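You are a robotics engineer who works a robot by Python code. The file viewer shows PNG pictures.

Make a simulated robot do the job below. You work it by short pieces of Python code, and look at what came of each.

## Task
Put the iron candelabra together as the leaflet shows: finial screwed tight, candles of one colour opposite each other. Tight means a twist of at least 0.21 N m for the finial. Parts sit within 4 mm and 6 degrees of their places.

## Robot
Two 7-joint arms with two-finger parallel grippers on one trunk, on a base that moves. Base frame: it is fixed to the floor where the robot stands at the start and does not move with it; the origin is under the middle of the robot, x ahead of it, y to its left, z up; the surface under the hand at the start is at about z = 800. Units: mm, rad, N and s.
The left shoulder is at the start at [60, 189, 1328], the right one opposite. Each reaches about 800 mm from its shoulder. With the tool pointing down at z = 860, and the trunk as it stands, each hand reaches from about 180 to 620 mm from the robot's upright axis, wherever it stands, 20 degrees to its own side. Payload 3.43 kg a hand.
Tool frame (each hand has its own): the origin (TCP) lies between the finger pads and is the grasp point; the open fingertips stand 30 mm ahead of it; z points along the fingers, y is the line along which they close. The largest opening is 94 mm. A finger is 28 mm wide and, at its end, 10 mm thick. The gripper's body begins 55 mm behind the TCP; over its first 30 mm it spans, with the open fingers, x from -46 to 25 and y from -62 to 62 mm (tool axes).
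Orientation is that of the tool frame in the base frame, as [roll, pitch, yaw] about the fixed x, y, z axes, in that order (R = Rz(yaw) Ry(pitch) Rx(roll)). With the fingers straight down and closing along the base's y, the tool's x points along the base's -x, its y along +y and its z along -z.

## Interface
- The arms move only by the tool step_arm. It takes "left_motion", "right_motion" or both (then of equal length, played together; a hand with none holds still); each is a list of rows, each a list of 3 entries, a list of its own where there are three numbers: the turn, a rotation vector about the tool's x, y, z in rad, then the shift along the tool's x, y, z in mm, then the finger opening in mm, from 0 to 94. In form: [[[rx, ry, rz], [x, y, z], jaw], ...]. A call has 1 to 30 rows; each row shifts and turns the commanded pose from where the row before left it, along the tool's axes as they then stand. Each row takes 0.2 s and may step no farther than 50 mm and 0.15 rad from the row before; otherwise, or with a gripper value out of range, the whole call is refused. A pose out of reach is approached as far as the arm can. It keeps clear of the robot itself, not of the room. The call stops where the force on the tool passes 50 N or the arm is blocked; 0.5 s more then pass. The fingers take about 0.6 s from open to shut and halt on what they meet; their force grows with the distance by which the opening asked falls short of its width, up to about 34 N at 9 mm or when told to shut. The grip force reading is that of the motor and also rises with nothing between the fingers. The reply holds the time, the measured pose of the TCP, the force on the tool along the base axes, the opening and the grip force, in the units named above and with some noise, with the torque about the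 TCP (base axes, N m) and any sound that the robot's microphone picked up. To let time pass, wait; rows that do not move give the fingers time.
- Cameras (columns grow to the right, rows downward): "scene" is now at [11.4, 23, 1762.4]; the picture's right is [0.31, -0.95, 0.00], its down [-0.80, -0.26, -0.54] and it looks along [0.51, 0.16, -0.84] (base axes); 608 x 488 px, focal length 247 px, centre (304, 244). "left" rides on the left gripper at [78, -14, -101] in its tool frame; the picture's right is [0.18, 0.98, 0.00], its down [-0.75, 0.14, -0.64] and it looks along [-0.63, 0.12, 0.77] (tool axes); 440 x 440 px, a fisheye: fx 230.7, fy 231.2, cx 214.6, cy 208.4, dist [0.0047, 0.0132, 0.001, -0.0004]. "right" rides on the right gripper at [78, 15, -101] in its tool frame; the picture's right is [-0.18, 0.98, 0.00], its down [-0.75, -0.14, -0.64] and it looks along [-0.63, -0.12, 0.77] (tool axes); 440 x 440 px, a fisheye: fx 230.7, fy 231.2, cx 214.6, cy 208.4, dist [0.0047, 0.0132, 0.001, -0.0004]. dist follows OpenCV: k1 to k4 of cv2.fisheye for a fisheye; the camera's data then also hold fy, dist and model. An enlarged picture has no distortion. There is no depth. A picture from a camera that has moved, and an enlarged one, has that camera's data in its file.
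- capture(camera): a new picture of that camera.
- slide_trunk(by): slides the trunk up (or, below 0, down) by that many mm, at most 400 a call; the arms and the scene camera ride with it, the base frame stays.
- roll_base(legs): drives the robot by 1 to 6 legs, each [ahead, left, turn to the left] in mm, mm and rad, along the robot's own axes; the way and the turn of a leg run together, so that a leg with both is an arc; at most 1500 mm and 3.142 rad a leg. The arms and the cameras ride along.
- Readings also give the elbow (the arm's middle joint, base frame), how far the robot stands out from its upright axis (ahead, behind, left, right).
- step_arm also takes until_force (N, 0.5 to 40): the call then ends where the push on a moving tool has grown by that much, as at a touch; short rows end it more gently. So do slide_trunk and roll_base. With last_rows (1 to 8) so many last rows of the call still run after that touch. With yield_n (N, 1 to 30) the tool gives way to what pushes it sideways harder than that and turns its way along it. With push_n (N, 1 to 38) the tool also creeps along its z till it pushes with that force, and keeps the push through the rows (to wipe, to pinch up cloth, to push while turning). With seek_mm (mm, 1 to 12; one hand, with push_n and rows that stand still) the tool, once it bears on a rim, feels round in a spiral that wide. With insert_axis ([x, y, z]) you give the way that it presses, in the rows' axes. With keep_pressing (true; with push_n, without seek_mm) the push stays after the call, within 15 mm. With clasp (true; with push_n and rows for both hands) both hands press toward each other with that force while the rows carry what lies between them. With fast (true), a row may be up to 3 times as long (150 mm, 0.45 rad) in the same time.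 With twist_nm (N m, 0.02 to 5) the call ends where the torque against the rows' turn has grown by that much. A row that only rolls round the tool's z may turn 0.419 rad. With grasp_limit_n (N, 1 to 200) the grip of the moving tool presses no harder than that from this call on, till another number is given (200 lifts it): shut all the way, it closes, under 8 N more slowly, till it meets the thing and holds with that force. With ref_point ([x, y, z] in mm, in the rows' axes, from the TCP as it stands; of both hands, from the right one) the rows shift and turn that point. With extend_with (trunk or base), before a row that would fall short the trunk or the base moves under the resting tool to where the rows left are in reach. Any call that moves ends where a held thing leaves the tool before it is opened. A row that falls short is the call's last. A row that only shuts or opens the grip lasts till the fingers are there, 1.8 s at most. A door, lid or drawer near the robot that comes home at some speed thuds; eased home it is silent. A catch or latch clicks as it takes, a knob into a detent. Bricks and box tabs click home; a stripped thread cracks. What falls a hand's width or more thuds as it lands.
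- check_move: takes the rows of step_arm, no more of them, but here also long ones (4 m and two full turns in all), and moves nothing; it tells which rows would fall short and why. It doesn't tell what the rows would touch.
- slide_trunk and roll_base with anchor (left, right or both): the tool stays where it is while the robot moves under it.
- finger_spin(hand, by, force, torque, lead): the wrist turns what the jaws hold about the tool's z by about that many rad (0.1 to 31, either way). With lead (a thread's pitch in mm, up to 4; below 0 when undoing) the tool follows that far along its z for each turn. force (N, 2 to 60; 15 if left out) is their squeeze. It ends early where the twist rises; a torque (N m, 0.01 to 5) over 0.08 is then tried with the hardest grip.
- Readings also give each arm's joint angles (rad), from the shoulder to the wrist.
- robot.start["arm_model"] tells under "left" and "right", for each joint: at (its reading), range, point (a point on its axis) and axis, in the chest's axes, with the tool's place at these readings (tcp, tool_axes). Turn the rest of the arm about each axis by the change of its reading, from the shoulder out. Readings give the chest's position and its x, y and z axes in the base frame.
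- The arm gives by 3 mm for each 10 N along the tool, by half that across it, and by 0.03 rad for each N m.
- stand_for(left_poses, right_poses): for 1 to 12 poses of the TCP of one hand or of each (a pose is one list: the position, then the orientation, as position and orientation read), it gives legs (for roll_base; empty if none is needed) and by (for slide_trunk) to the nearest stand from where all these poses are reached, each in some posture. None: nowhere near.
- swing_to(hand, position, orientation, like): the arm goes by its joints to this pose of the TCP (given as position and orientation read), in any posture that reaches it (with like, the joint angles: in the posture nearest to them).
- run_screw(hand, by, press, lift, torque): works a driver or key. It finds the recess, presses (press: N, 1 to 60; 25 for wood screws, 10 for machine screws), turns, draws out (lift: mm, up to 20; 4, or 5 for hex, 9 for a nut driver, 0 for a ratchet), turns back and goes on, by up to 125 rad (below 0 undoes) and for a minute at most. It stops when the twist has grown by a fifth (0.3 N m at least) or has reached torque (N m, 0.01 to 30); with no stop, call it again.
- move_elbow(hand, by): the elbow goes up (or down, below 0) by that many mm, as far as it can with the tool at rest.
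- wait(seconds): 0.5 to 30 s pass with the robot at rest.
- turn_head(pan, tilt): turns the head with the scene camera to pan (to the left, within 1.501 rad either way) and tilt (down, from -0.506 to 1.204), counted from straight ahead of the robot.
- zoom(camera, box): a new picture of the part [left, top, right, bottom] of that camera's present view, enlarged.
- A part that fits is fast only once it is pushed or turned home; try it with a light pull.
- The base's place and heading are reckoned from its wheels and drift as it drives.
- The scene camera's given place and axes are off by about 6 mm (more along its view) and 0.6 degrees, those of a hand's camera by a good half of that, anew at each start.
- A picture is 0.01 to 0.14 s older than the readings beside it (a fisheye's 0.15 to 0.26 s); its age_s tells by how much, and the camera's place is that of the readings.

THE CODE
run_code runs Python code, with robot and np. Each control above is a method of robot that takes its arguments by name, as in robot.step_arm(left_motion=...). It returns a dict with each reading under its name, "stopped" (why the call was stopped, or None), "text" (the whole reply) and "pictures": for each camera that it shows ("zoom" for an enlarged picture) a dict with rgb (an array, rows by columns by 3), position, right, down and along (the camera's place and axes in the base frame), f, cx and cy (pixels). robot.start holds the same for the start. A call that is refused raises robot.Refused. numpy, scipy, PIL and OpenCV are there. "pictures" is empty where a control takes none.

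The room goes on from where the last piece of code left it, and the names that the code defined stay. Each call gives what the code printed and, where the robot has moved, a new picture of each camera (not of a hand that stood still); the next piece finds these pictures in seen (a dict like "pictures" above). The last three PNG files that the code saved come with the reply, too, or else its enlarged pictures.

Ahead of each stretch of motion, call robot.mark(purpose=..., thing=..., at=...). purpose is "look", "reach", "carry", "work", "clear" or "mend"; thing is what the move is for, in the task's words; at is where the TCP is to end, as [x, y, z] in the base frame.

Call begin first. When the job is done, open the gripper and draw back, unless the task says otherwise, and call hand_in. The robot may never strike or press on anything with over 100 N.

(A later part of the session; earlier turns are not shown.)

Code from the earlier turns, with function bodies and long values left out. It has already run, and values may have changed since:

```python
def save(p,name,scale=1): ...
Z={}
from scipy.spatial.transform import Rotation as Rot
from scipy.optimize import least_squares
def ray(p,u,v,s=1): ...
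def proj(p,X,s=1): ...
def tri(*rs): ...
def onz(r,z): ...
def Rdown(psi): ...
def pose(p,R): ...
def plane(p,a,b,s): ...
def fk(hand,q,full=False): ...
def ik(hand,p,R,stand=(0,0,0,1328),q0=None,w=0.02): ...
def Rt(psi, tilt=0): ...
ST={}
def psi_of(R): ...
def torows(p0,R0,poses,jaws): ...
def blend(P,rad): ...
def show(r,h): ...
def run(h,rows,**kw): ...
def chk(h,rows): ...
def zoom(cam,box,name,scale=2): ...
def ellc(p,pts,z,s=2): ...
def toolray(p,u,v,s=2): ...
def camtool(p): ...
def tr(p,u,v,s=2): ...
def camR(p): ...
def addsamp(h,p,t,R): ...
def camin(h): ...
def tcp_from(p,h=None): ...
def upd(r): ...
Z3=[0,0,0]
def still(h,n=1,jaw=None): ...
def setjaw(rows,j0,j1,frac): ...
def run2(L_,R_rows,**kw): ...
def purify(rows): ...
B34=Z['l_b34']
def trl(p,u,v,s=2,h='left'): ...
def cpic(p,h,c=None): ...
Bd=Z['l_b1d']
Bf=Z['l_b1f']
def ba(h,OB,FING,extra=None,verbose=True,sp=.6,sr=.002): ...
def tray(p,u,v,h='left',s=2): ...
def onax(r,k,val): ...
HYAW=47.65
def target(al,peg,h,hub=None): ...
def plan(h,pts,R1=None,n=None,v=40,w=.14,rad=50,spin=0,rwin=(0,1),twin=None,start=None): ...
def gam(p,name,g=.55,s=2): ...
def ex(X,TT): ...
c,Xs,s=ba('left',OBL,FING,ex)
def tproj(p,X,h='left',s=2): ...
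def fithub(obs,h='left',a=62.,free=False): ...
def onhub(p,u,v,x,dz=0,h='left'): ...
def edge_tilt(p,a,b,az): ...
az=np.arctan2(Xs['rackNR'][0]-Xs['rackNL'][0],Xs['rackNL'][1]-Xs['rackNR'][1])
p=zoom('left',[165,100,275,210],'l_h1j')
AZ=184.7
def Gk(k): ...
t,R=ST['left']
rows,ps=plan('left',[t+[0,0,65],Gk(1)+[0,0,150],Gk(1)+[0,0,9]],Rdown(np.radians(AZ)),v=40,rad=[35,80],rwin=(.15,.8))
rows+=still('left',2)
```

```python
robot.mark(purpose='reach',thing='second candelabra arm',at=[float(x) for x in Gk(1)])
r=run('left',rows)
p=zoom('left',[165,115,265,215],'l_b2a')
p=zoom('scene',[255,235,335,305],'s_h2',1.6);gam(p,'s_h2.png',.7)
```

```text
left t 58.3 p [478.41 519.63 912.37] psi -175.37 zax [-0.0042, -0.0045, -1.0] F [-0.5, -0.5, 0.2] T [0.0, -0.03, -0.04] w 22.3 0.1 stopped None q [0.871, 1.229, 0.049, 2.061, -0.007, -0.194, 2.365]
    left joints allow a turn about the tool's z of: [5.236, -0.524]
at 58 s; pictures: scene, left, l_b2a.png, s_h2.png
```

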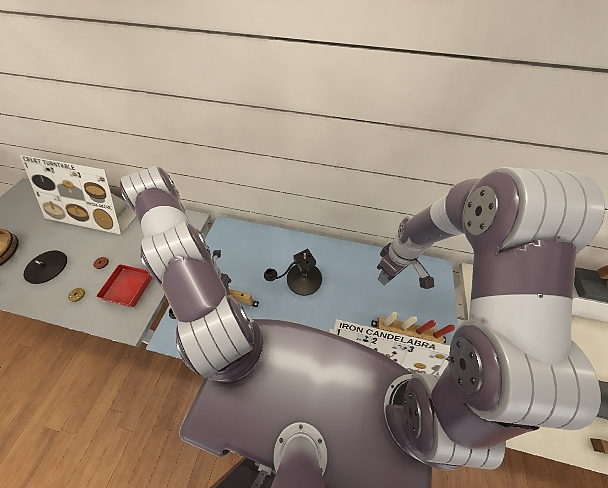

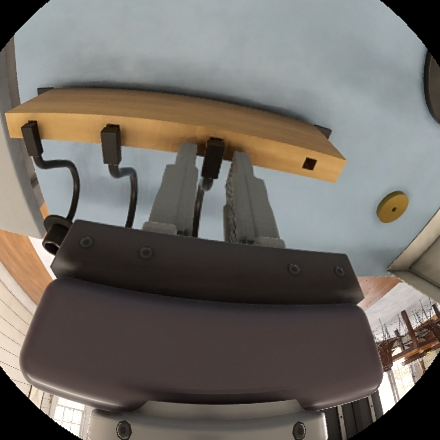

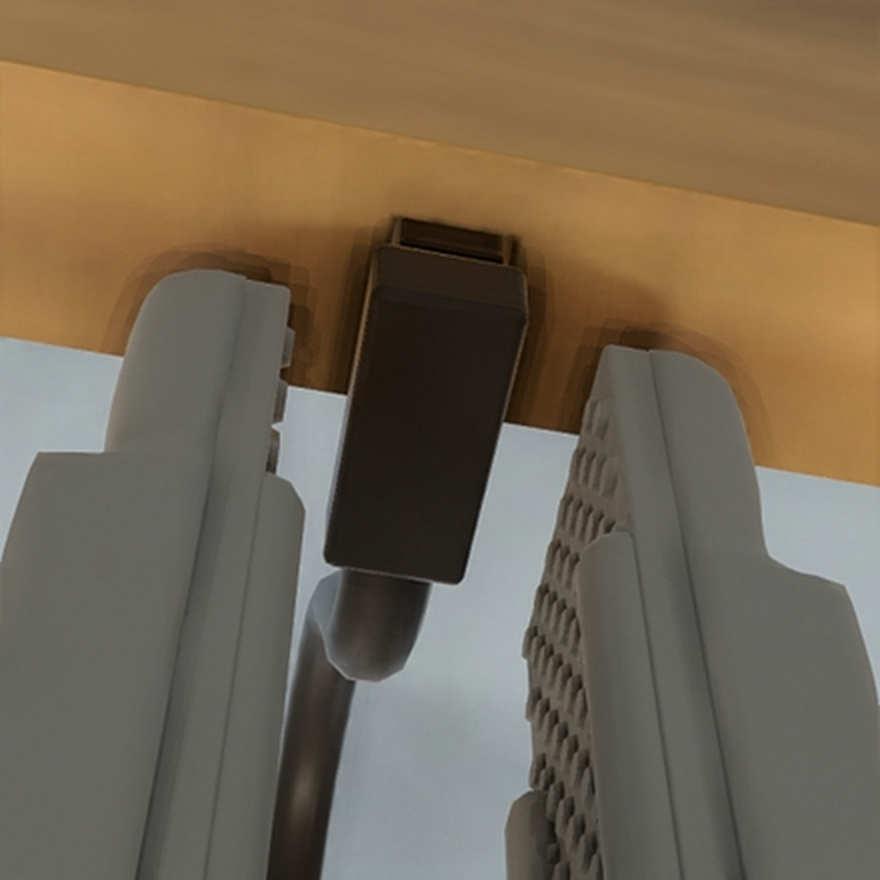

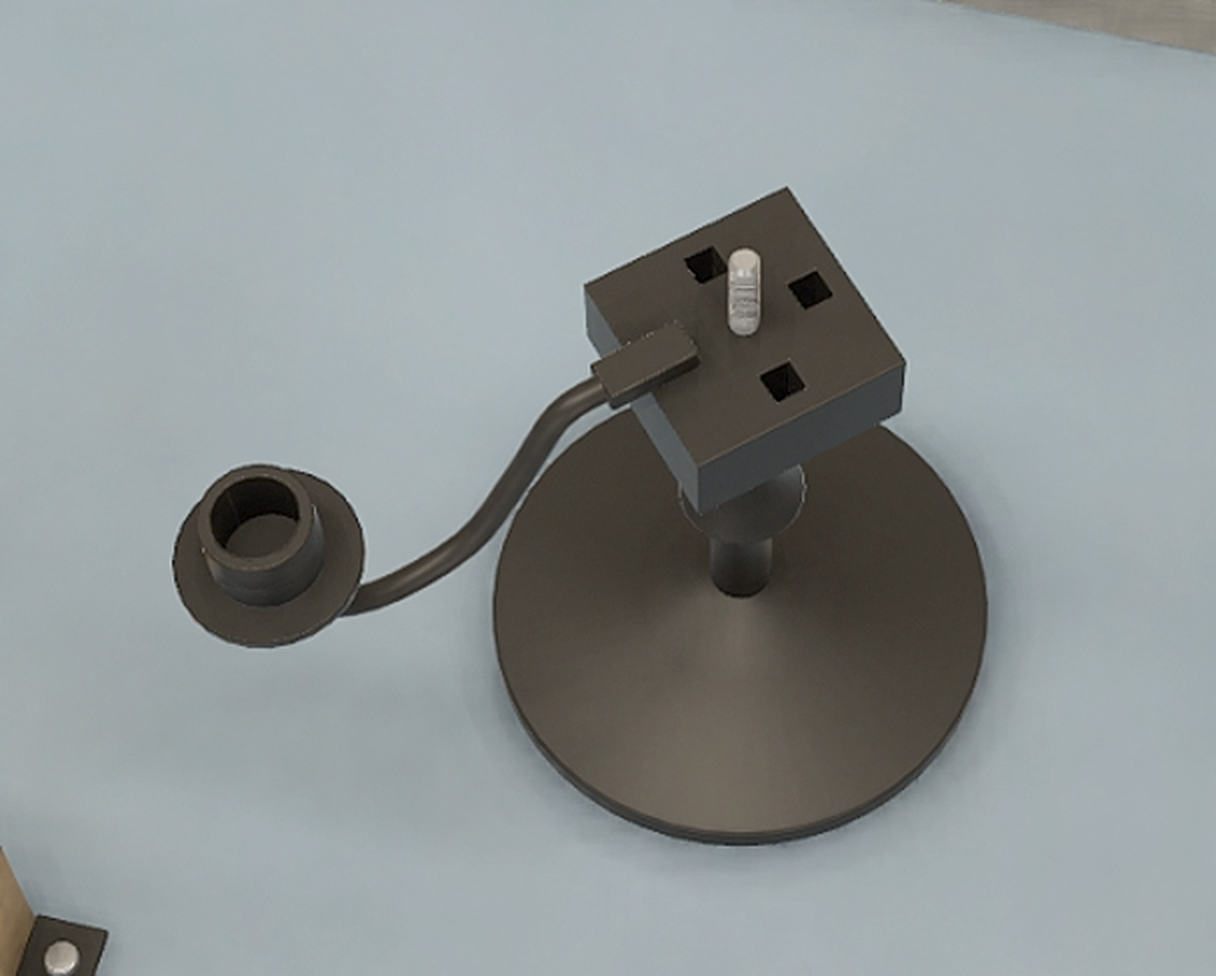

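```python
def barfit(p,uvs,tilt=3.5):
    M=np.array([[13,-5.85,0],[13,5.85,0],[-13,5.85,0],[-13,-5.85,0]],float)
    def f(x): return (tproj(p,x[:3]+Rot.from_euler('yz',[np.radians(tilt),x[3]]).apply(M))-uvs).ravel()
    s=least_squares(f,[2,0,28,0.]);print('bar',s.x[:3],np.degrees(s.x[3]),np.round(s.fun,1));return s.x
barfit(Bd,np.array([(360,327),(524,356),(455,649),(309,626)]),-3)
x=barfit(Z['l_b2a'],np.array([(371,284),(529,313),(462,586),(324,560)]))
def grip_arm(dx,dy,name,thing,at):
    rows=[[Z3,[dx,dy,3],22],[Z3,[0,0,2],22]]+[[Z3,[0,0,1],22] for _ in range(8)]
    r=run('left',rows,until_force=3)
    if not r['stopped']: print('no touch');return
    r=run('left',[[Z3,[0,0,-0.7],22],[Z3,Z3,0],[Z3,Z3,0]])
    zoom('left',[165,115,265,215],name+'_g')
    if 9<r['left_width']<13:
        robot.mark(purpose='carry',thing=thing,at=[float(a) for a in at])
        r=run('left',[[Z3,[-.03*k,0,-k],0] for k in (2,4,7,10,10,6,0)],until_force=12)
        zoom('left',[165,115,265,215],name+'_l')
HUB=np.array([662.9,257.3,980.5])
PEG=np.array([11.5,-0.5,50.5])
grip_arm(float(np.clip(x[0]-2.3,-2,2)),float(np.clip(x[1]+.3,-2,2)),'l_b2','second candelabra arm',target(HYAW,PEG,-20)[0])
```

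```text
bar [ 0.44 -0.79 25.24] -0.12588938099513045 [ 3.4 -0.7 -3.1 -1.8 -2.1  1.1  1.7  1.7]
bar [ 1.24 -0.27 32.31] -0.2783843921670889 [ 2.9  0.1 -1.8 -1.7 -1.3 -1.2  0.   3. ]
left t 60.0 p [476.37 518.83 904.68] psi -175.35 zax [-0.0038, -0.0056, -1.0] F [0.5, 0.6, 0.0] T [0.02, 0.03, 0.01] w 22.3 0.1 stopped stopped in row 6 (left hand): the force on the tool changed by as much as was asked; the commanded pose now lies on the row's line, as far along as the tool got q [0.873, 1.251, 0.056, 2.044, -0.007, -0.202, 2.363]
    left joints allow a turn about the tool's z of: [5.236, -0.524]
    stopped in row 6 (left hand): the force on the tool changed by as much as was asked; the commanded pose now lies on the row's line, as far along as the tool got
left t 60.9 p [477.72 518.95 905.61] psi -175.39 zax [-0.0033, -0.0067, -1.0] F [-0.7, 0.5, 0.7] T [0.02, -0.07, 0.03] w 11.2 34.4 stopped None q [0.873, 1.248, 0.056, 2.046, -0.01, -0.202, 2.367]
    left joints allow a turn about the tool's z of: [5.236, -0.524]
left t 63.3 p [475.25 518.03 946.59] psi -175.43 zax [-0.0003, -0.0053, -1.0] F [-0.2, 0.5, -2.3] T [0.0, -0.08, 0.01] w 11.2 34.0 stopped None q [0.878, 1.119, 0.054, 2.145, -0.023, -0.175, 2.374]
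    left joints allow a turn about the tool's z of: [5.236, -0.524]
at 63 s; pictures: scene, left, l_b2_g.png, l_b2_l.png
```

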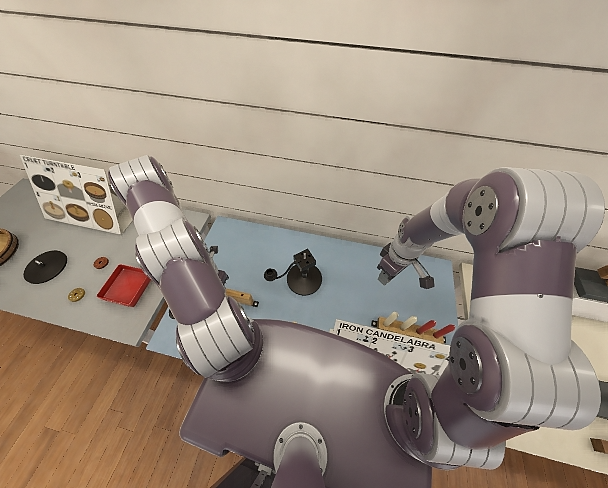

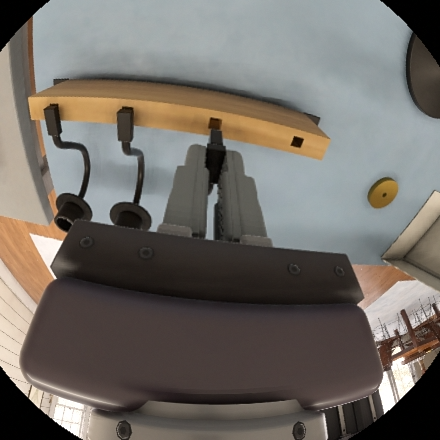

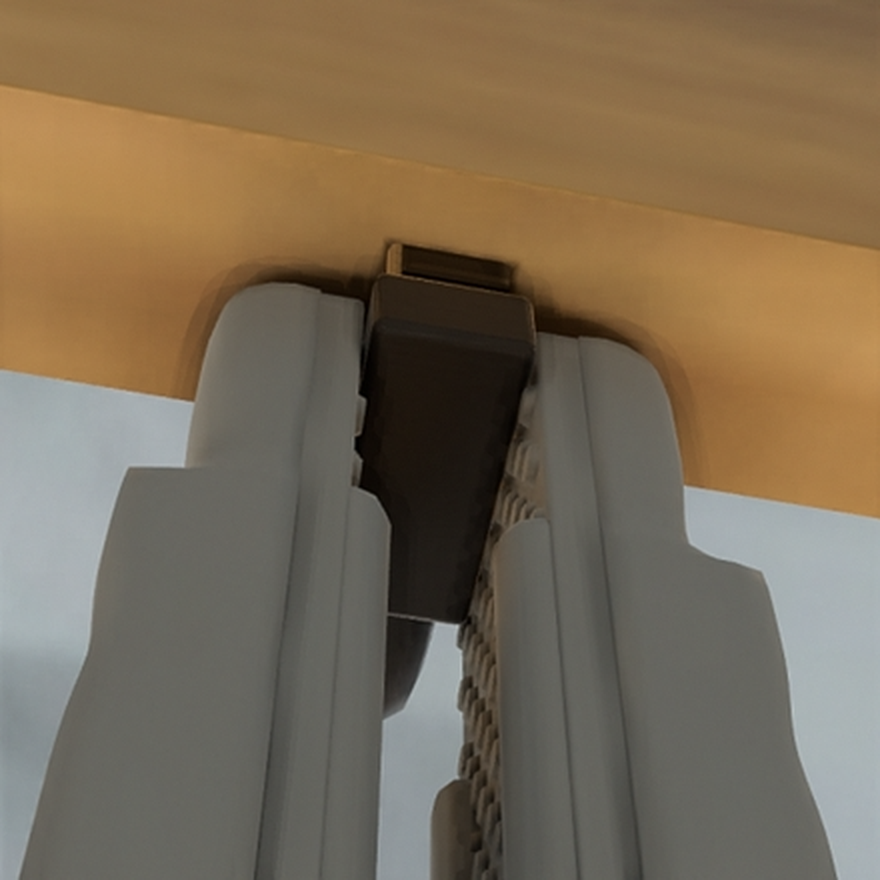

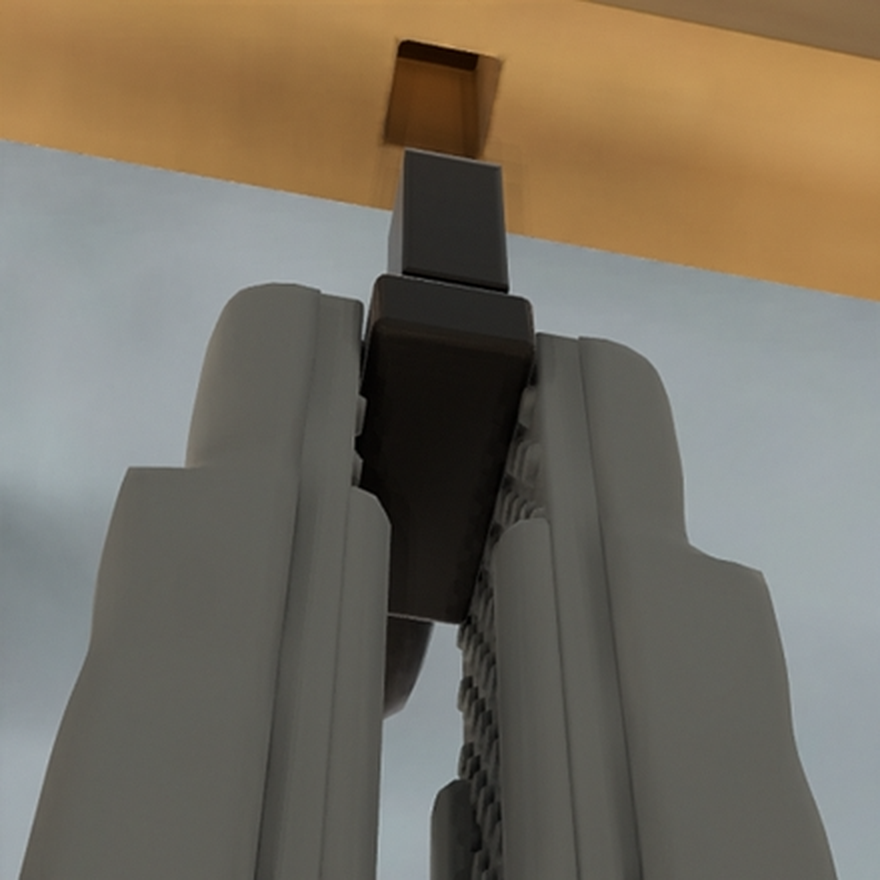

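```python
def armfit(p,tip,top,rear,Lp=20.):
    M=np.array([[4,-3.95,Lp],[4,3.95,Lp],[4,-3.95,0.3],[4,3.95,0.3],[-21,5.7,-7]],float);uv=np.array(list(tip)+list(top)+[rear],float)
    def f(x): return np.r_[(tproj(p,x[:3]+Rot.from_rotvec(x[3:6]).apply(M))-uv).ravel(),x[3]/.01,x[5]/.005,(x[2]-30.8)/.5]
    s=least_squares(f,[11,0,30,0,0,0.]);x=s.x;Rm=Rot.from_rotvec(x[3:6]);tp=x[:3]+Rm.apply([0,0,Lp])
    print('root',x[:3],'tip',tp,'rot',np.degrees(x[3:6]),np.round(s.fun,1));return tp,Rm
for Lp in (18,20,22):
    armfit(Bf,[(398,200),(491,217)],[(398,297),(501,313)],(460,653),Lp)
    armfit(Z['l_b2_l'],[(404,149),(503,166)],[(402,272),(509,291)],(463,625),Lp)
```

```text
root [10.86 -0.77 28.46] tip [10.77 -1.05 46.46] rot [ 0.88 -0.32  0.06] [-1.1  0.8  1.8  1.3 -1.5 -0.5  0.7  2.   0.3 -4.1  1.5  0.2 -4.7]
root [13.7  -0.92 26.82] tip [15.81 -1.31 44.69] rot [1.23 6.73 0.14] [ 0.5  1.2  0.6  2.4 -1.1  0.5 -0.2  0.4  0.3 -5.5  2.1  0.5 -8. ]
root [10.44 -0.67 29.28] tip [ 9.61 -0.83 49.26] rot [ 0.44 -2.39  0.06] [-0.4  0.3  0.7  0.8 -1.1 -0.7  0.4  2.   0.4 -2.7  0.8  0.2 -3. ]
root [12.99 -0.77 28.23] tip [14.49 -1.04 48.17] rot [0.79 4.29 0.14] [ 1.5  0.3 -0.8  1.4 -0.3  0.5 -0.8  0.5  0.5 -3.3  1.4  0.5 -5.1]
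root [10.15 -0.61 29.87] tip [ 8.56 -0.63 51.81] rot [ 0.05 -4.15  0.05] [ 0.3  0.  -0.2  0.4 -0.7 -1.   0.2  1.9  0.6 -1.6  0.1  0.2 -1.9]
root [12.48 -0.65 29.27] tip [13.3  -0.8  51.26] rot [0.39 2.15 0.14] [ 2.4 -0.2 -2.   0.8  0.2  0.2 -1.2  0.4  0.6 -1.6  0.7  0.5 -3.1]
at 63 s; pictures: none, as the robot has not moved
```

```python
HUB=np.array([663.1,256.7,980.3]);HYAW=47.7
def target(al,peg,h,tilt=3.0):
    R=Rt(np.radians(al),np.radians(tilt));hole=HUB+20*np.array([np.cos(np.radians(al)),np.sin(np.radians(al)),0])
    return hole+[0,0,h]-R.apply(peg),R
PEG=np.array([13.6,-0.85,50.5])
T2,R2_=target(HYAW,PEG,6);print(T2)
t,R=ST['left']
rows,ps=plan('left',[(t[0]+5,t[1]-5,1108),(T2[0],T2[1],1108),T2],R2_,v=36,w=.147,rad=[70,50],rwin=(.14,.9),twin=(.6,.9))
rows+=still('left',2)
print(len(rows),chk('left',rows));print([np.round(x[0]).tolist()+[round(np.degrees(psi_of(x[1])))] for x in ps])
```

```text
[ 683.29  280.16 1037.44]
26 every row is in reach
[[475.0, 518.0, 949.0, -175], [476.0, 518.0, 957.0, -175], [476.0, 517.0, 971.0, -175], [477.0, 517.0, 990.0, -176], [477.0, 516.0, 1014.0, 178], [478.0, 515.0, 1040.0, 170], [481.0, 512.0, 1065.0, 162], [489.0, 502.0, 1088.0, 153], [503.0, 487.0, 1102.0, 145], [520.0, 468.0, 1108.0, 137], [537.0, 448.0, 1108.0, 128], [554.0, 429.0, 1108.0, 120], [571.0, 409.0, 1108.0, 112], [588.0, 390.0, 1108.0, 103], [605.0, 370.0, 1108.0, 95], [622.0, 350.0, 1108.0, 87], [639.0, 331.0, 1108.0, 78], [656.0, 311.0, 1108.0, 70], [672.0, 293.0, 1099.0, 62], [681.0, 283.0, 1080.0, 54], [683.0, 280.0, 1062.0, 49], [683.0, 280.0, 1048.0, 48], [683.0, 280.0, 1040.0, 48], [683.0, 280.0, 1037.0, 48]]
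at 63 s; pictures: scene
```

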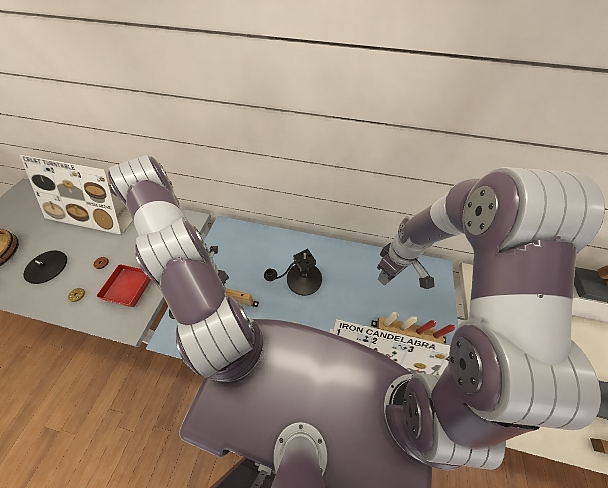

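```python
r=run('left',rows)
p=zoom('left',[165,50,280,165],'l_h2a');gam(p,'l_h2a.png')
p=zoom('left',[192,108,240,156],'l_h2b');gam(p,'l_h2b.png')
```

```text
left t 68.5 p [ 683.67  280.3  1036.68] psi 47.54 zax [0.0308, 0.0349, -0.9989] F [0.9, 0.0, -1.1] T [-0.06, 0.06, -0.02] w 11.2 34.1 stopped None q [-0.056, 0.941, -0.04, 1.941, -0.143, 0.271, 1.031]
    left joints allow a turn about the tool's z of: [4.014, -1.92]
at 69 s; pictures: scene, left, l_h2a.png, l_h2b.png
```

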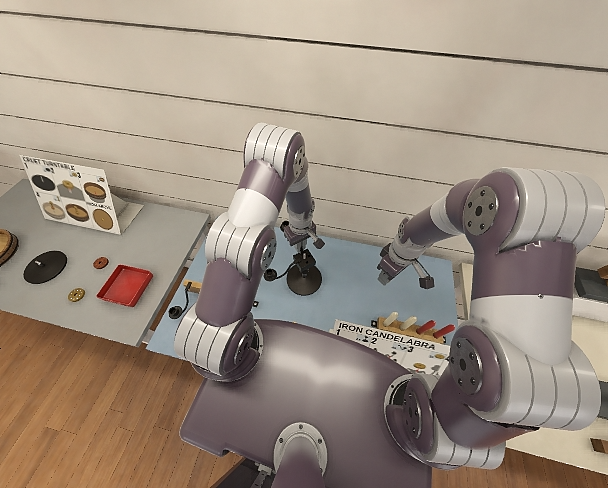

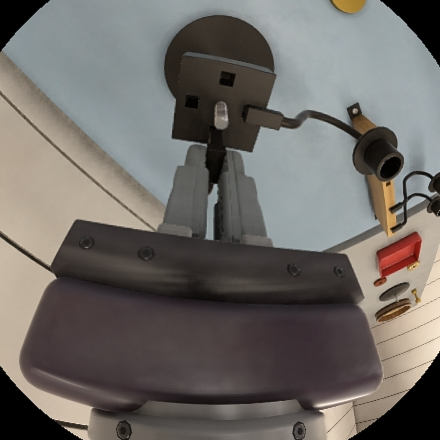

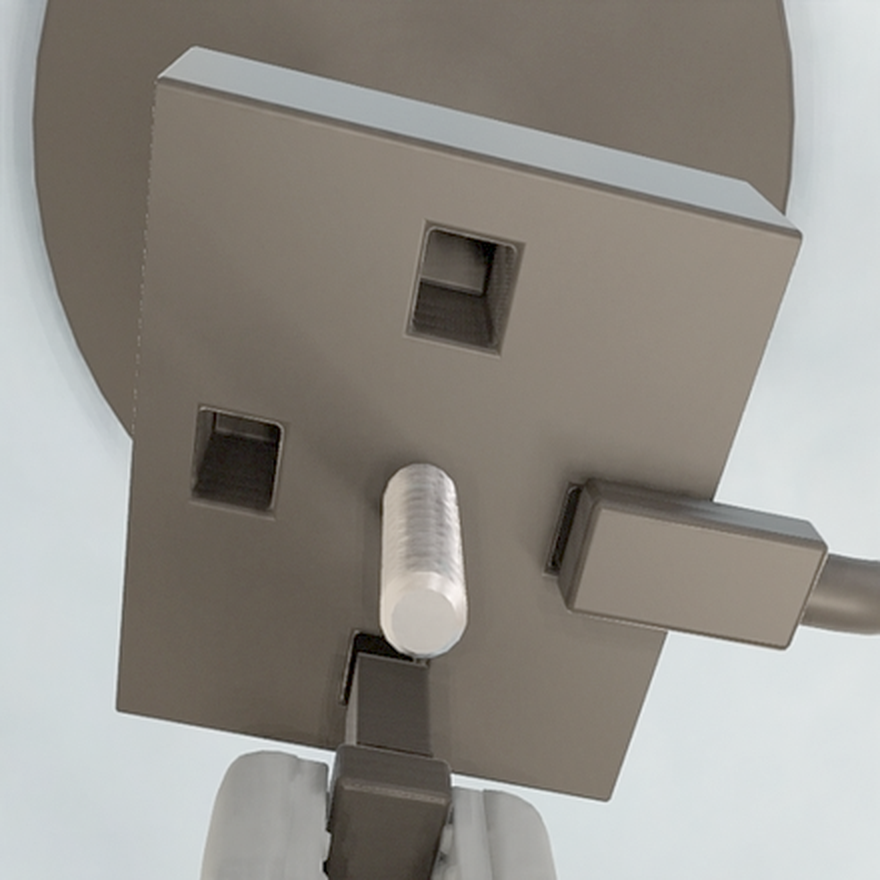

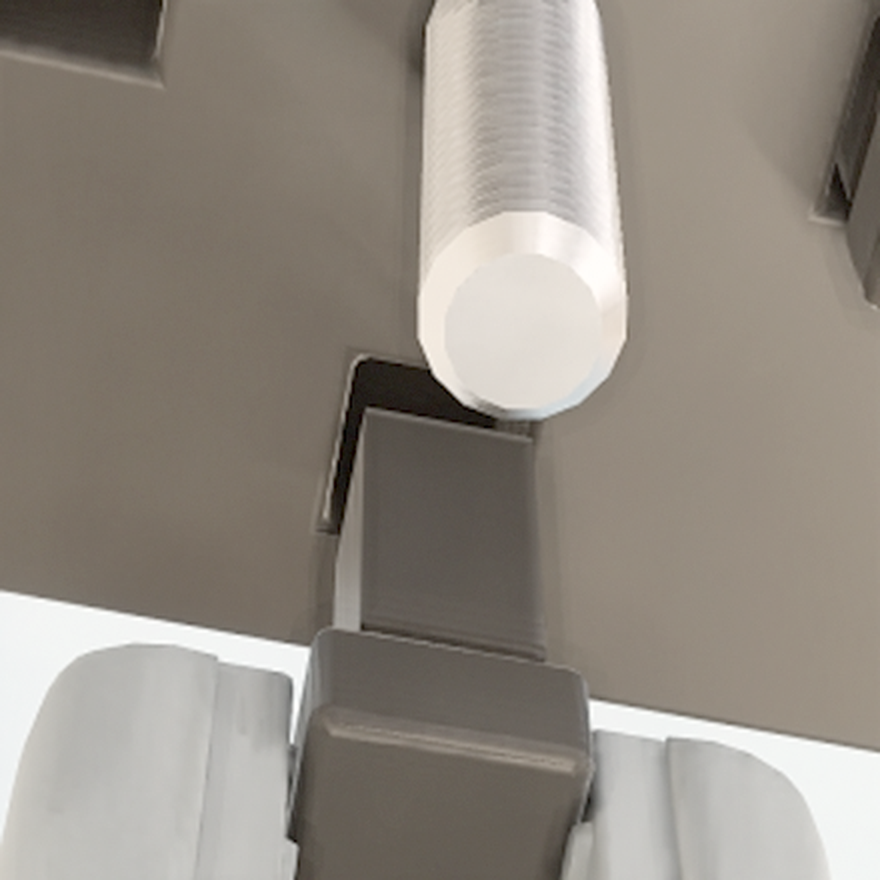

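```python
def fithub(obs,h='left',R0=None):
    R=ST[h][1];nz=R.inv().apply([0,0,-1.]);r0=np.array([-nz[1],nz[0]])
    def f(x):
        Rm=Rot.from_rotvec(x[3:6]);return np.concatenate([tproj(p,x[:3]+Rm.apply([m[0],m[1],0]),h)[0]-[u,v] for p,u,v,m in obs]+[(x[3:5]-r0)/.004])
    s=least_squares(f,[31,0,55,0,0,0.]);print('hub in tool',s.x[:3],np.degrees(s.x[3:]),'res',np.round(s.fun,1));return s.x
def servo(pa,cs,pb,hole,tip,tipz=50.6,a=30.7):
    x=fithub([(pa,*c,m) for c,m in zip(cs,[(a,-a),(a,a),(-a,a),(-a,-a)])]);Rm=Rot.from_rotvec(x[3:])
    t,R=ST['left'];print('hub world',t+R.apply(x[:3]))
    T=np.array([onax(tray(pb,*uv),2,tipz-.2) for uv in tip]);Tm=Rm.inv().apply(T-x[:3])
    hm=onhub(pb,*hole,x)[1];print('hole corner',hm,'tip edge',Tm,'w',np.linalg.norm(T[0]-T[1]))
    d=np.array([-15.85-Tm[:,0].mean(),-Tm[:,1].mean(),0]);print('shift',d,'height',-Tm[:,2].mean());return x,d,-Tm[:,2].mean()
x,d,hh=servo(Z['l_h2a'],[(156,79),(804,236),(610,802),(115,711)],Z['l_h2b'],(347,346),[(364,406),(533,436)])
```

```text
hub in tool [33.69 -1.04 53.79] [-0.05  2.91  0.11] res [ 0.8 -0.4 -0.1 -1.2 -2.2  0.7  1.2  1.3 -0.4  1.1]
hub world [663.37 256.65 981.38]
hole corner [-14.95  -4.93  -0.  ] tip edge [[-15.84  -3.85  -4.2 ]
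 [-15.71   4.2   -4.19]] w 8.046916394865304
shift [-0.07 -0.17  0.  ] height 4.198059635615058
at 69 s; pictures: none, as the robot has not moved
```

```python
def insert(d,hh,yaw=0):
    dn=ST['left'][1].inv().apply([0,0,-1.])
    steps=[2,2,3,4,4,4,2.5,1.5,1,1,1,1,1,1];steps[0]+=max(hh-4,-1.5)
    rows=[[[0,0,yaw] if i==0 else Z3,[float(a) for a in dn*k+(d if i==0 else 0)],0] for i,k in enumerate(steps)]
    return run('left',rows,until_force=8)
r=insert(d,hh)
p=zoom('left',[165,100,275,210],'l_h2c');gam(p,'l_h2c.png')
```

```text
left t 71.7 p [ 682.42  279.96 1010.91] psi 47.65 zax [0.0318, 0.0412, -0.9986] F [-2.7, -1.9, 0.2] T [-0.14, 0.13, 0.01] w 11.2 34.0 stopped stopped in row 13 (left hand): the force on the tool changed by as much as was asked; the commanded pose now lies on the row's line, as far along as the tool got q [-0.058, 1.004, -0.017, 1.895, -0.185, 0.234, 1.077]
    left joints allow a turn about the tool's z of: [4.014, -1.92]
    stopped in row 13 (left hand): the force on the tool changed by as much as was asked; the commanded pose now lies on the row's line, as far along as the tool got
at 72 s; pictures: scene, left, l_h2c.png
```

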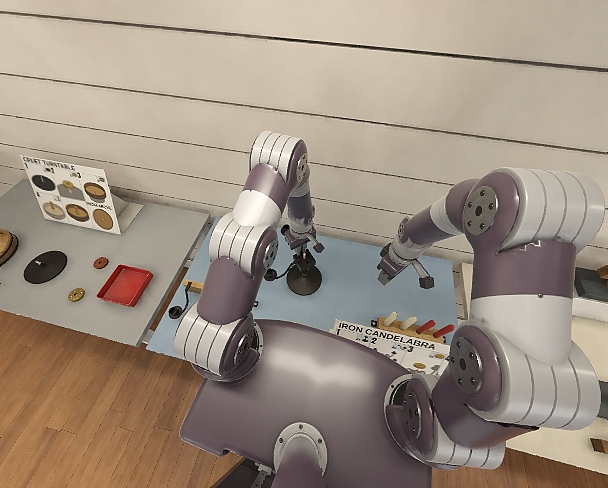

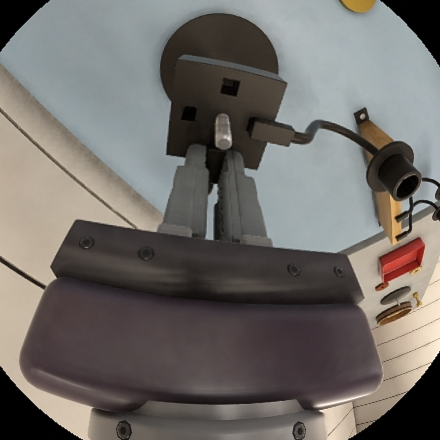

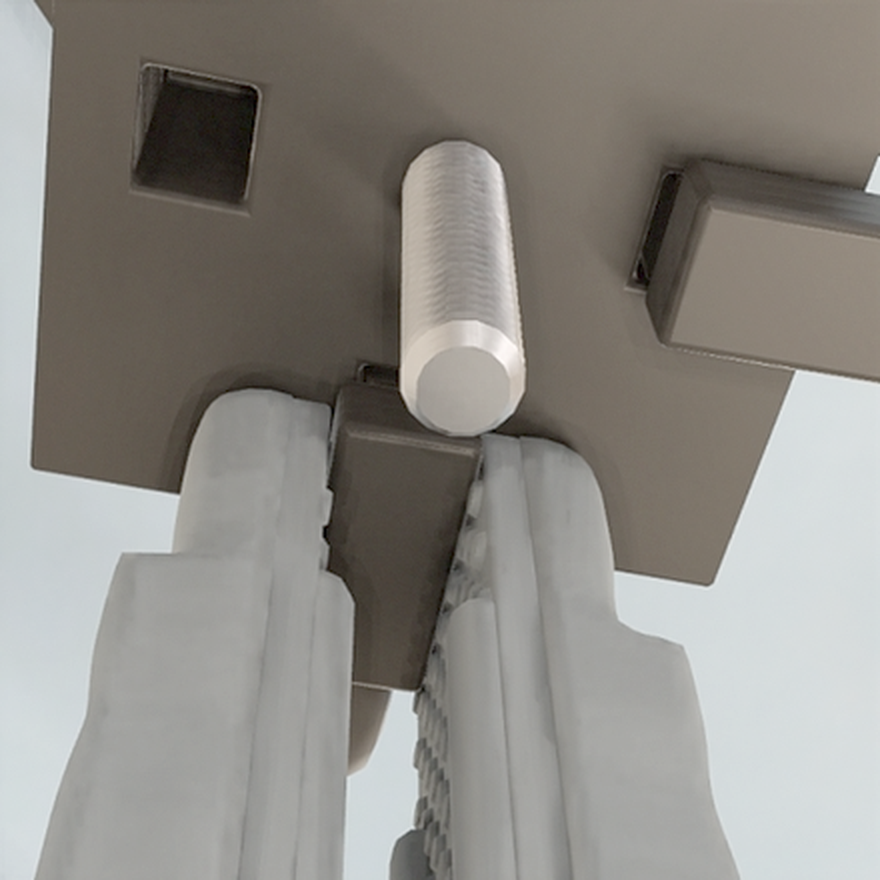

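```python
def Gk(k): return np.array([483.0,449.2,904.7])+70*k*np.array([-np.sin(np.radians(4.64)),np.cos(np.radians(4.64)),0])
def release(thing):
    t,R=ST['left'];robot.mark(purpose='clear',thing=thing,at=[float(t[0]),float(t[1]),float(t[2]+50)])
    return run('left',[[Z3,Z3,22],[Z3,[0,0,-2],22]])
release('second candelabra arm')
t,R=ST['left']
rows,ps=plan('left',[t+[0,0,65],Gk(2)+[0,0,150],Gk(2)+[0,0,9]],Rdown(np.radians(AZ)),v=40,w=.147,rad=[35,80],rwin=(.15,.88),twin=(.1,.3))
rows+=still('left',2)
c_=chk('left',rows);print(len(rows),c_);print([np.round(x[0]).tolist()+[round(np.degrees(psi_of(x[1])))] for x in ps])
if c_.startswith('every'):
    robot.mark(purpose='reach',thing='third candelabra arm',at=[float(x) for x in Gk(2)])
    r=run('left',rows)
    p=zoom('left',[165,115,265,215],'l_b3a')
```

```text
left t 72.8 p [ 684.2   281.06 1011.74] psi 47.64 zax [0.0341, 0.0398, -0.9986] F [0.3, 0.3, -0.4] T [0.01, -0.01, 0.01] w 22.2 0.0 stopped None q [-0.056, 1.0, -0.019, 1.897, -0.182, 0.234, 1.072]
    left joints allow a turn about the tool's z of: [4.014, -1.92]
27 every row is in reach
[[684.0, 281.0, 1014.0, 48], [684.0, 281.0, 1023.0, 48], [684.0, 281.0, 1036.0, 48], [683.0, 282.0, 1055.0, 48], [675.0, 295.0, 1072.0, 51], [660.0, 317.0, 1074.0, 59], [644.0, 339.0, 1073.0, 67], [629.0, 361.0, 1071.0, 75], [614.0, 383.0, 1069.0, 84], [599.0, 405.0, 1068.0, 92], [583.0, 427.0, 1066.0, 101], [568.0, 449.0, 1065.0, 109], [553.0, 471.0, 1063.0, 117], [537.0, 494.0, 1062.0, 126], [522.0, 516.0, 1060.0, 134], [507.0, 538.0, 1057.0, 142], [493.0, 558.0, 1049.0, 151], [481.0, 575.0, 1031.0, 159], [474.0, 585.0, 1008.0, 167], [472.0, 589.0, 981.0, 176], [472.0, 589.0, 957.0, -178], [472.0, 589.0, 938.0, -175], [472.0, 589.0, 924.0, -175], [472.0, 589.0, 916.0, -175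], [472.0, 589.0, 914.0, -175]]
left t 78.2 p [472.76 588.49 913.23] psi -175.28 zax [-0.0018, -0.0013, -1.0] F [0.3, -0.1, 0.8] T [0.0, -0.01, 0.0] w 22.2 0.0 stopped None q [1.014, 1.169, 0.164, 1.808, 0.056, 0.0, 2.162]
    left joints allow a turn about the tool's z of: [6.283, -3.665]
at 78 s; pictures: scene, left, l_b3a.png
```

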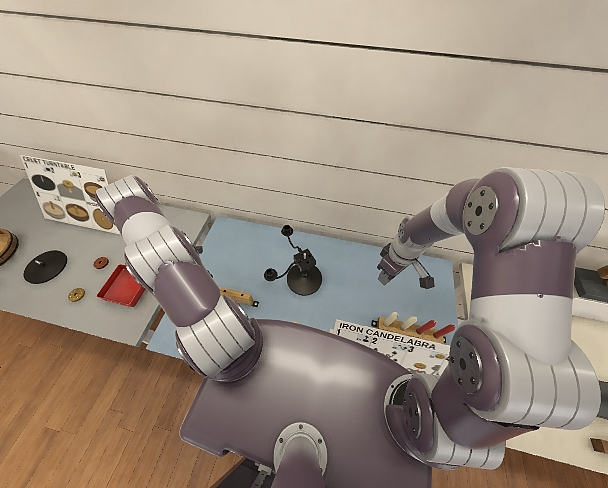

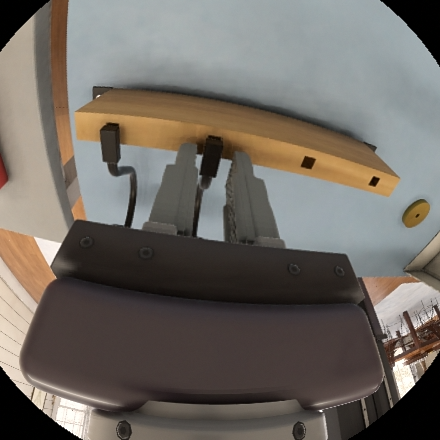

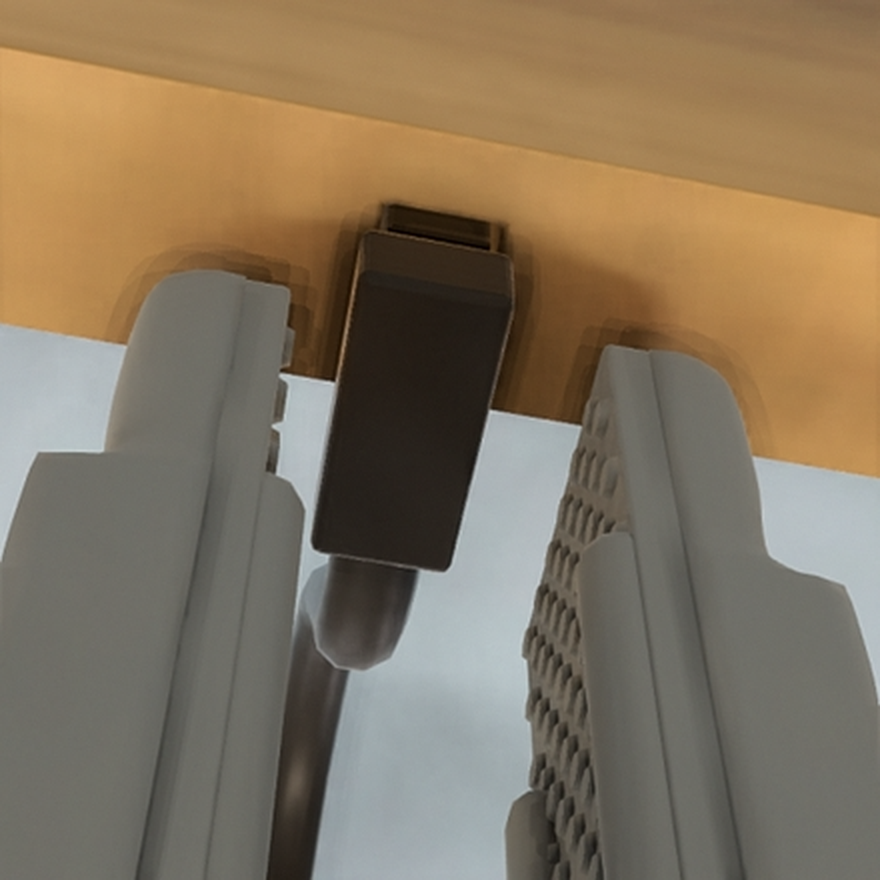

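```python
x=barfit(Z['l_b3a'],np.array([(357,270),(515,299),(447,573),(311,547)]))
grip_arm(float(np.clip(x[0]-2.3,-2,2)),float(np.clip(x[1]+.3,-2,2)),'l_b3','third candelabra arm',target(HYAW-90,PEG,-20)[0])
```

```text
bar [ 1.69 -1.55 33.22] -0.003129813853889331 [ 3.  -0.1 -2.1 -1.2 -0.3 -1.1 -0.7  2.5]
left t 80.5 p [471.26 589.63 905.62] psi -175.25 zax [-0.0011, -0.0011, -1.0] F [0.3, 0.2, 0.2] T [-0.01, -0.02, 0.02] w 22.2 0.1 stopped stopped in row 9 (left hand): the force on the tool changed by as much as was asked; the commanded pose now lies on the row's line, as far along as the tool got q [1.018, 1.196, 0.168, 1.778, 0.058, 0.0, 2.157]
    left joints allow a turn about the tool's z of: [6.283, -3.665]
    stopped in row 9 (left hand): the force on the tool changed by as much as was asked; the commanded pose now lies on the row's line, as far along as the tool got
left t 81.4 p [471.14 590.08 905.35] psi -175.30 zax [-0.0035, -0.0024, -1.0] F [-0.1, -1.3, -0.7] T [-0.03, -0.04, -0.01] w 11.4 33.6 stopped None q [1.018, 1.192, 0.171, 1.782, 0.058, 0.0, 2.155]
    left joints allow a turn about the tool's z of: [6.283, -3.665]
left t 83.7 p [470.56 589.25 945.48] psi -175.34 zax [-0.0012, -0.001, -1.0] F [0.2, 0.2, -2.0] T [-0.02, -0.11, 0.01] w 11.4 33.9 stopped None q [1.019, 1.079, 0.145, 1.892, 0.023, 0.026, 2.189]
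    left joints allow a turn about the tool's z of: [5.76, -1.396]
at 84 s; pictures: scene, left, l_b3_g.png, l_b3_l.png
```

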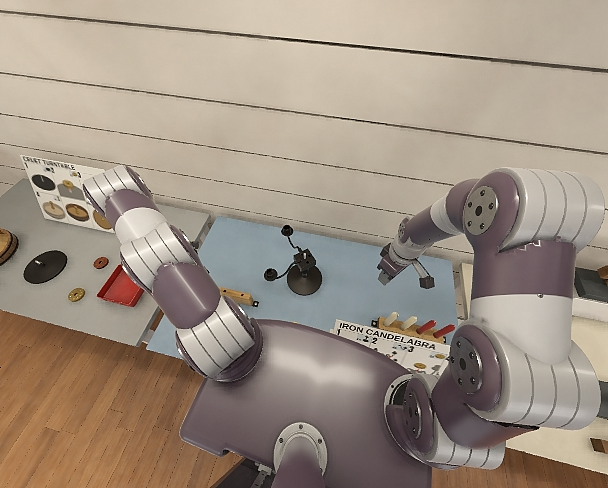

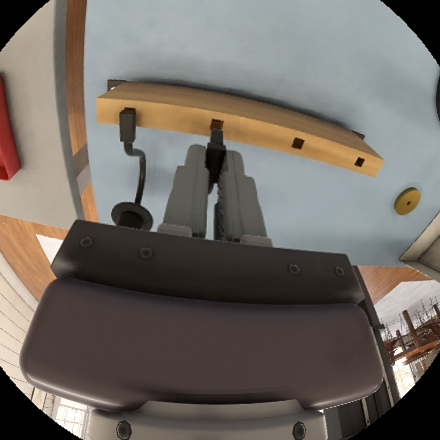

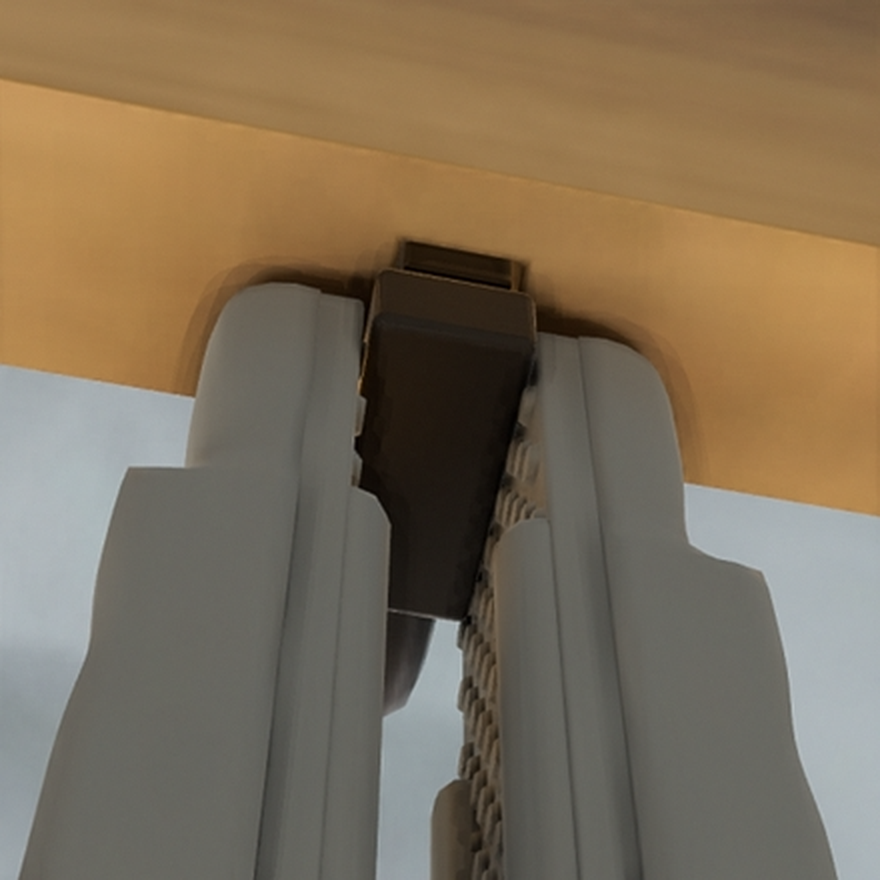

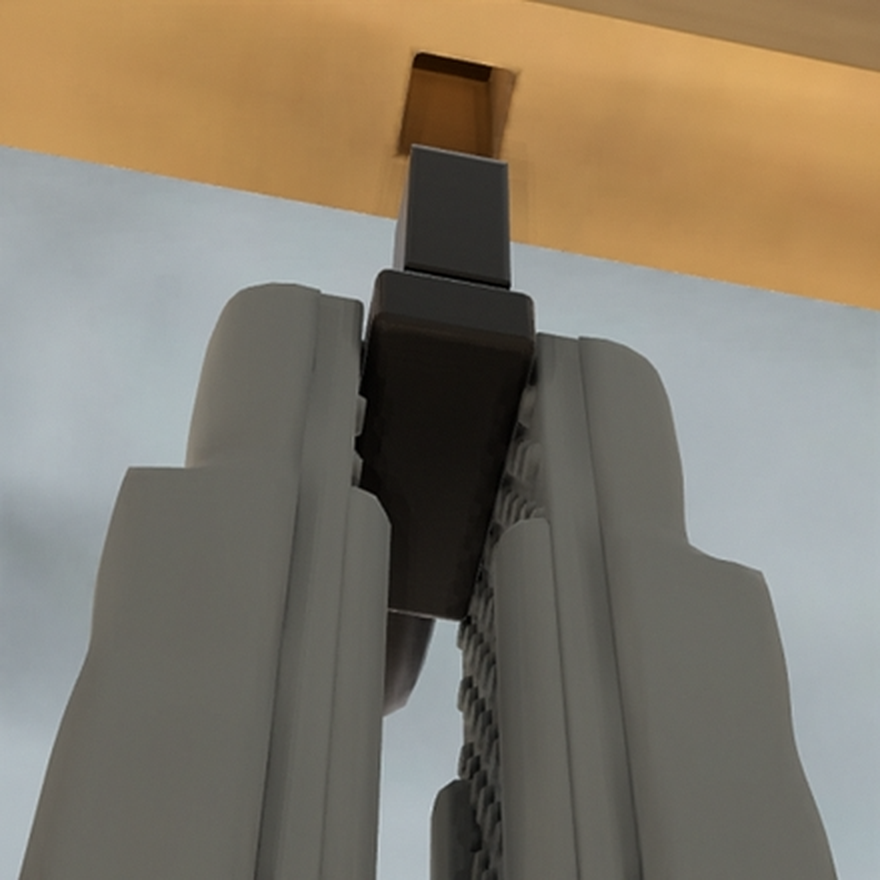

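```python
PEG,Rm=armfit(Z['l_b3_l'],[(412,144),(509,161)],[(405,267),(511,286)],(464,621),21.5)
T3,R3_=target(HYAW-90,PEG,6);print(T3)
t,R=ST['left']
rows,ps=plan('left',[(t[0]+5,t[1]-5,1110),(T3[0],T3[1],1110),T3],R3_,n=28,spin=-1,rad=[70,45],rwin=(.14,.88),twin=(.6,.88))
rows+=still('left',2)
c_=chk('left',rows);print(len(rows),c_,max(np.linalg.norm(x[0]) for x in rows),max(np.linalg.norm(x[1]) for x in rows));print([np.round(x[0]).tolist()+[round(np.degrees(psi_of(x[1])))] for x in ps])
if c_.startswith('every'):
    r=run('left',rows,fast=True)
    p=zoom('left',[165,50,280,165],'l_h3a');gam(p,'l_h3a.png')
    p=zoom('left',[192,108,240,156],'l_h3b');gam(p,'l_h3b.png')
```

```text
root [12.88 -0.6  29.11] tip [13.99 -0.45 50.58] rot [-0.38  2.95  0.16] [ 0.8 -0.4 -1.   1.3 -0.2 -0.  -0.3  1.   0.8 -2.3 -0.7  0.5 -3.4]
[ 686.57  235.96 1037.54]
30 every row is in reach 0.2125563863707868 26.885548342775543
[[471.0, 589.0, 948.0, -175], [471.0, 589.0, 955.0, -175], [471.0, 589.0, 967.0, -175], [472.0, 588.0, 984.0, -175], [472.0, 587.0, 1005.0, -179], [473.0, 587.0, 1031.0, 172], [475.0, 585.0, 1058.0, 160], [480.0, 576.0, 1083.0, 148], [490.0, 560.0, 1101.0, 135], [504.0, 538.0, 1109.0, 123], [517.0, 515.0, 1110.0, 111], [531.0, 492.0, 1110.0, 99], [545.0, 469.0, 1110.0, 87], [559.0, 446.0, 1110.0, 75], [573.0, 423.0, 1110.0, 62], [587.0, 400.0, 1110.0, 50], [601.0, 377.0, 1110.0, 38], [615.0, 354.0, 1110.0, 26], [629.0, 331.0, 1110.0, 14], [643.0, 308.0, 1110.0, 2], [657.0, 285.0, 1110.0, -11], [671.0, 262.0, 1109.0, -23], [682.0, 243.0, 1096.0, -34], [686.0, 237.0, 1076.0, -41], [687.0, 236.0, 1059.0, -42], [687.0, 236.0, 1047.0, -42], [687.0, 236.0, 1040.0, -42], [687.0, 236.0, 1038.0, -42]]
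left t 89.7 p [ 687.47  235.81 1038.31] psi -42.24 zax [0.0336, -0.037, -0.9987] F [-0.5, -0.6, -1.6] T [0.05, 0.08, 0.0] w 11.4 34.2 stopped None q [-0.129, 0.859, 0.133, 1.815, 0.11, 0.297, -0.705]
    left joints allow a turn about the tool's z of: [2.269, -3.665]
at 90 s; pictures: scene, left, l_h3a.png, l_h3b.png
```

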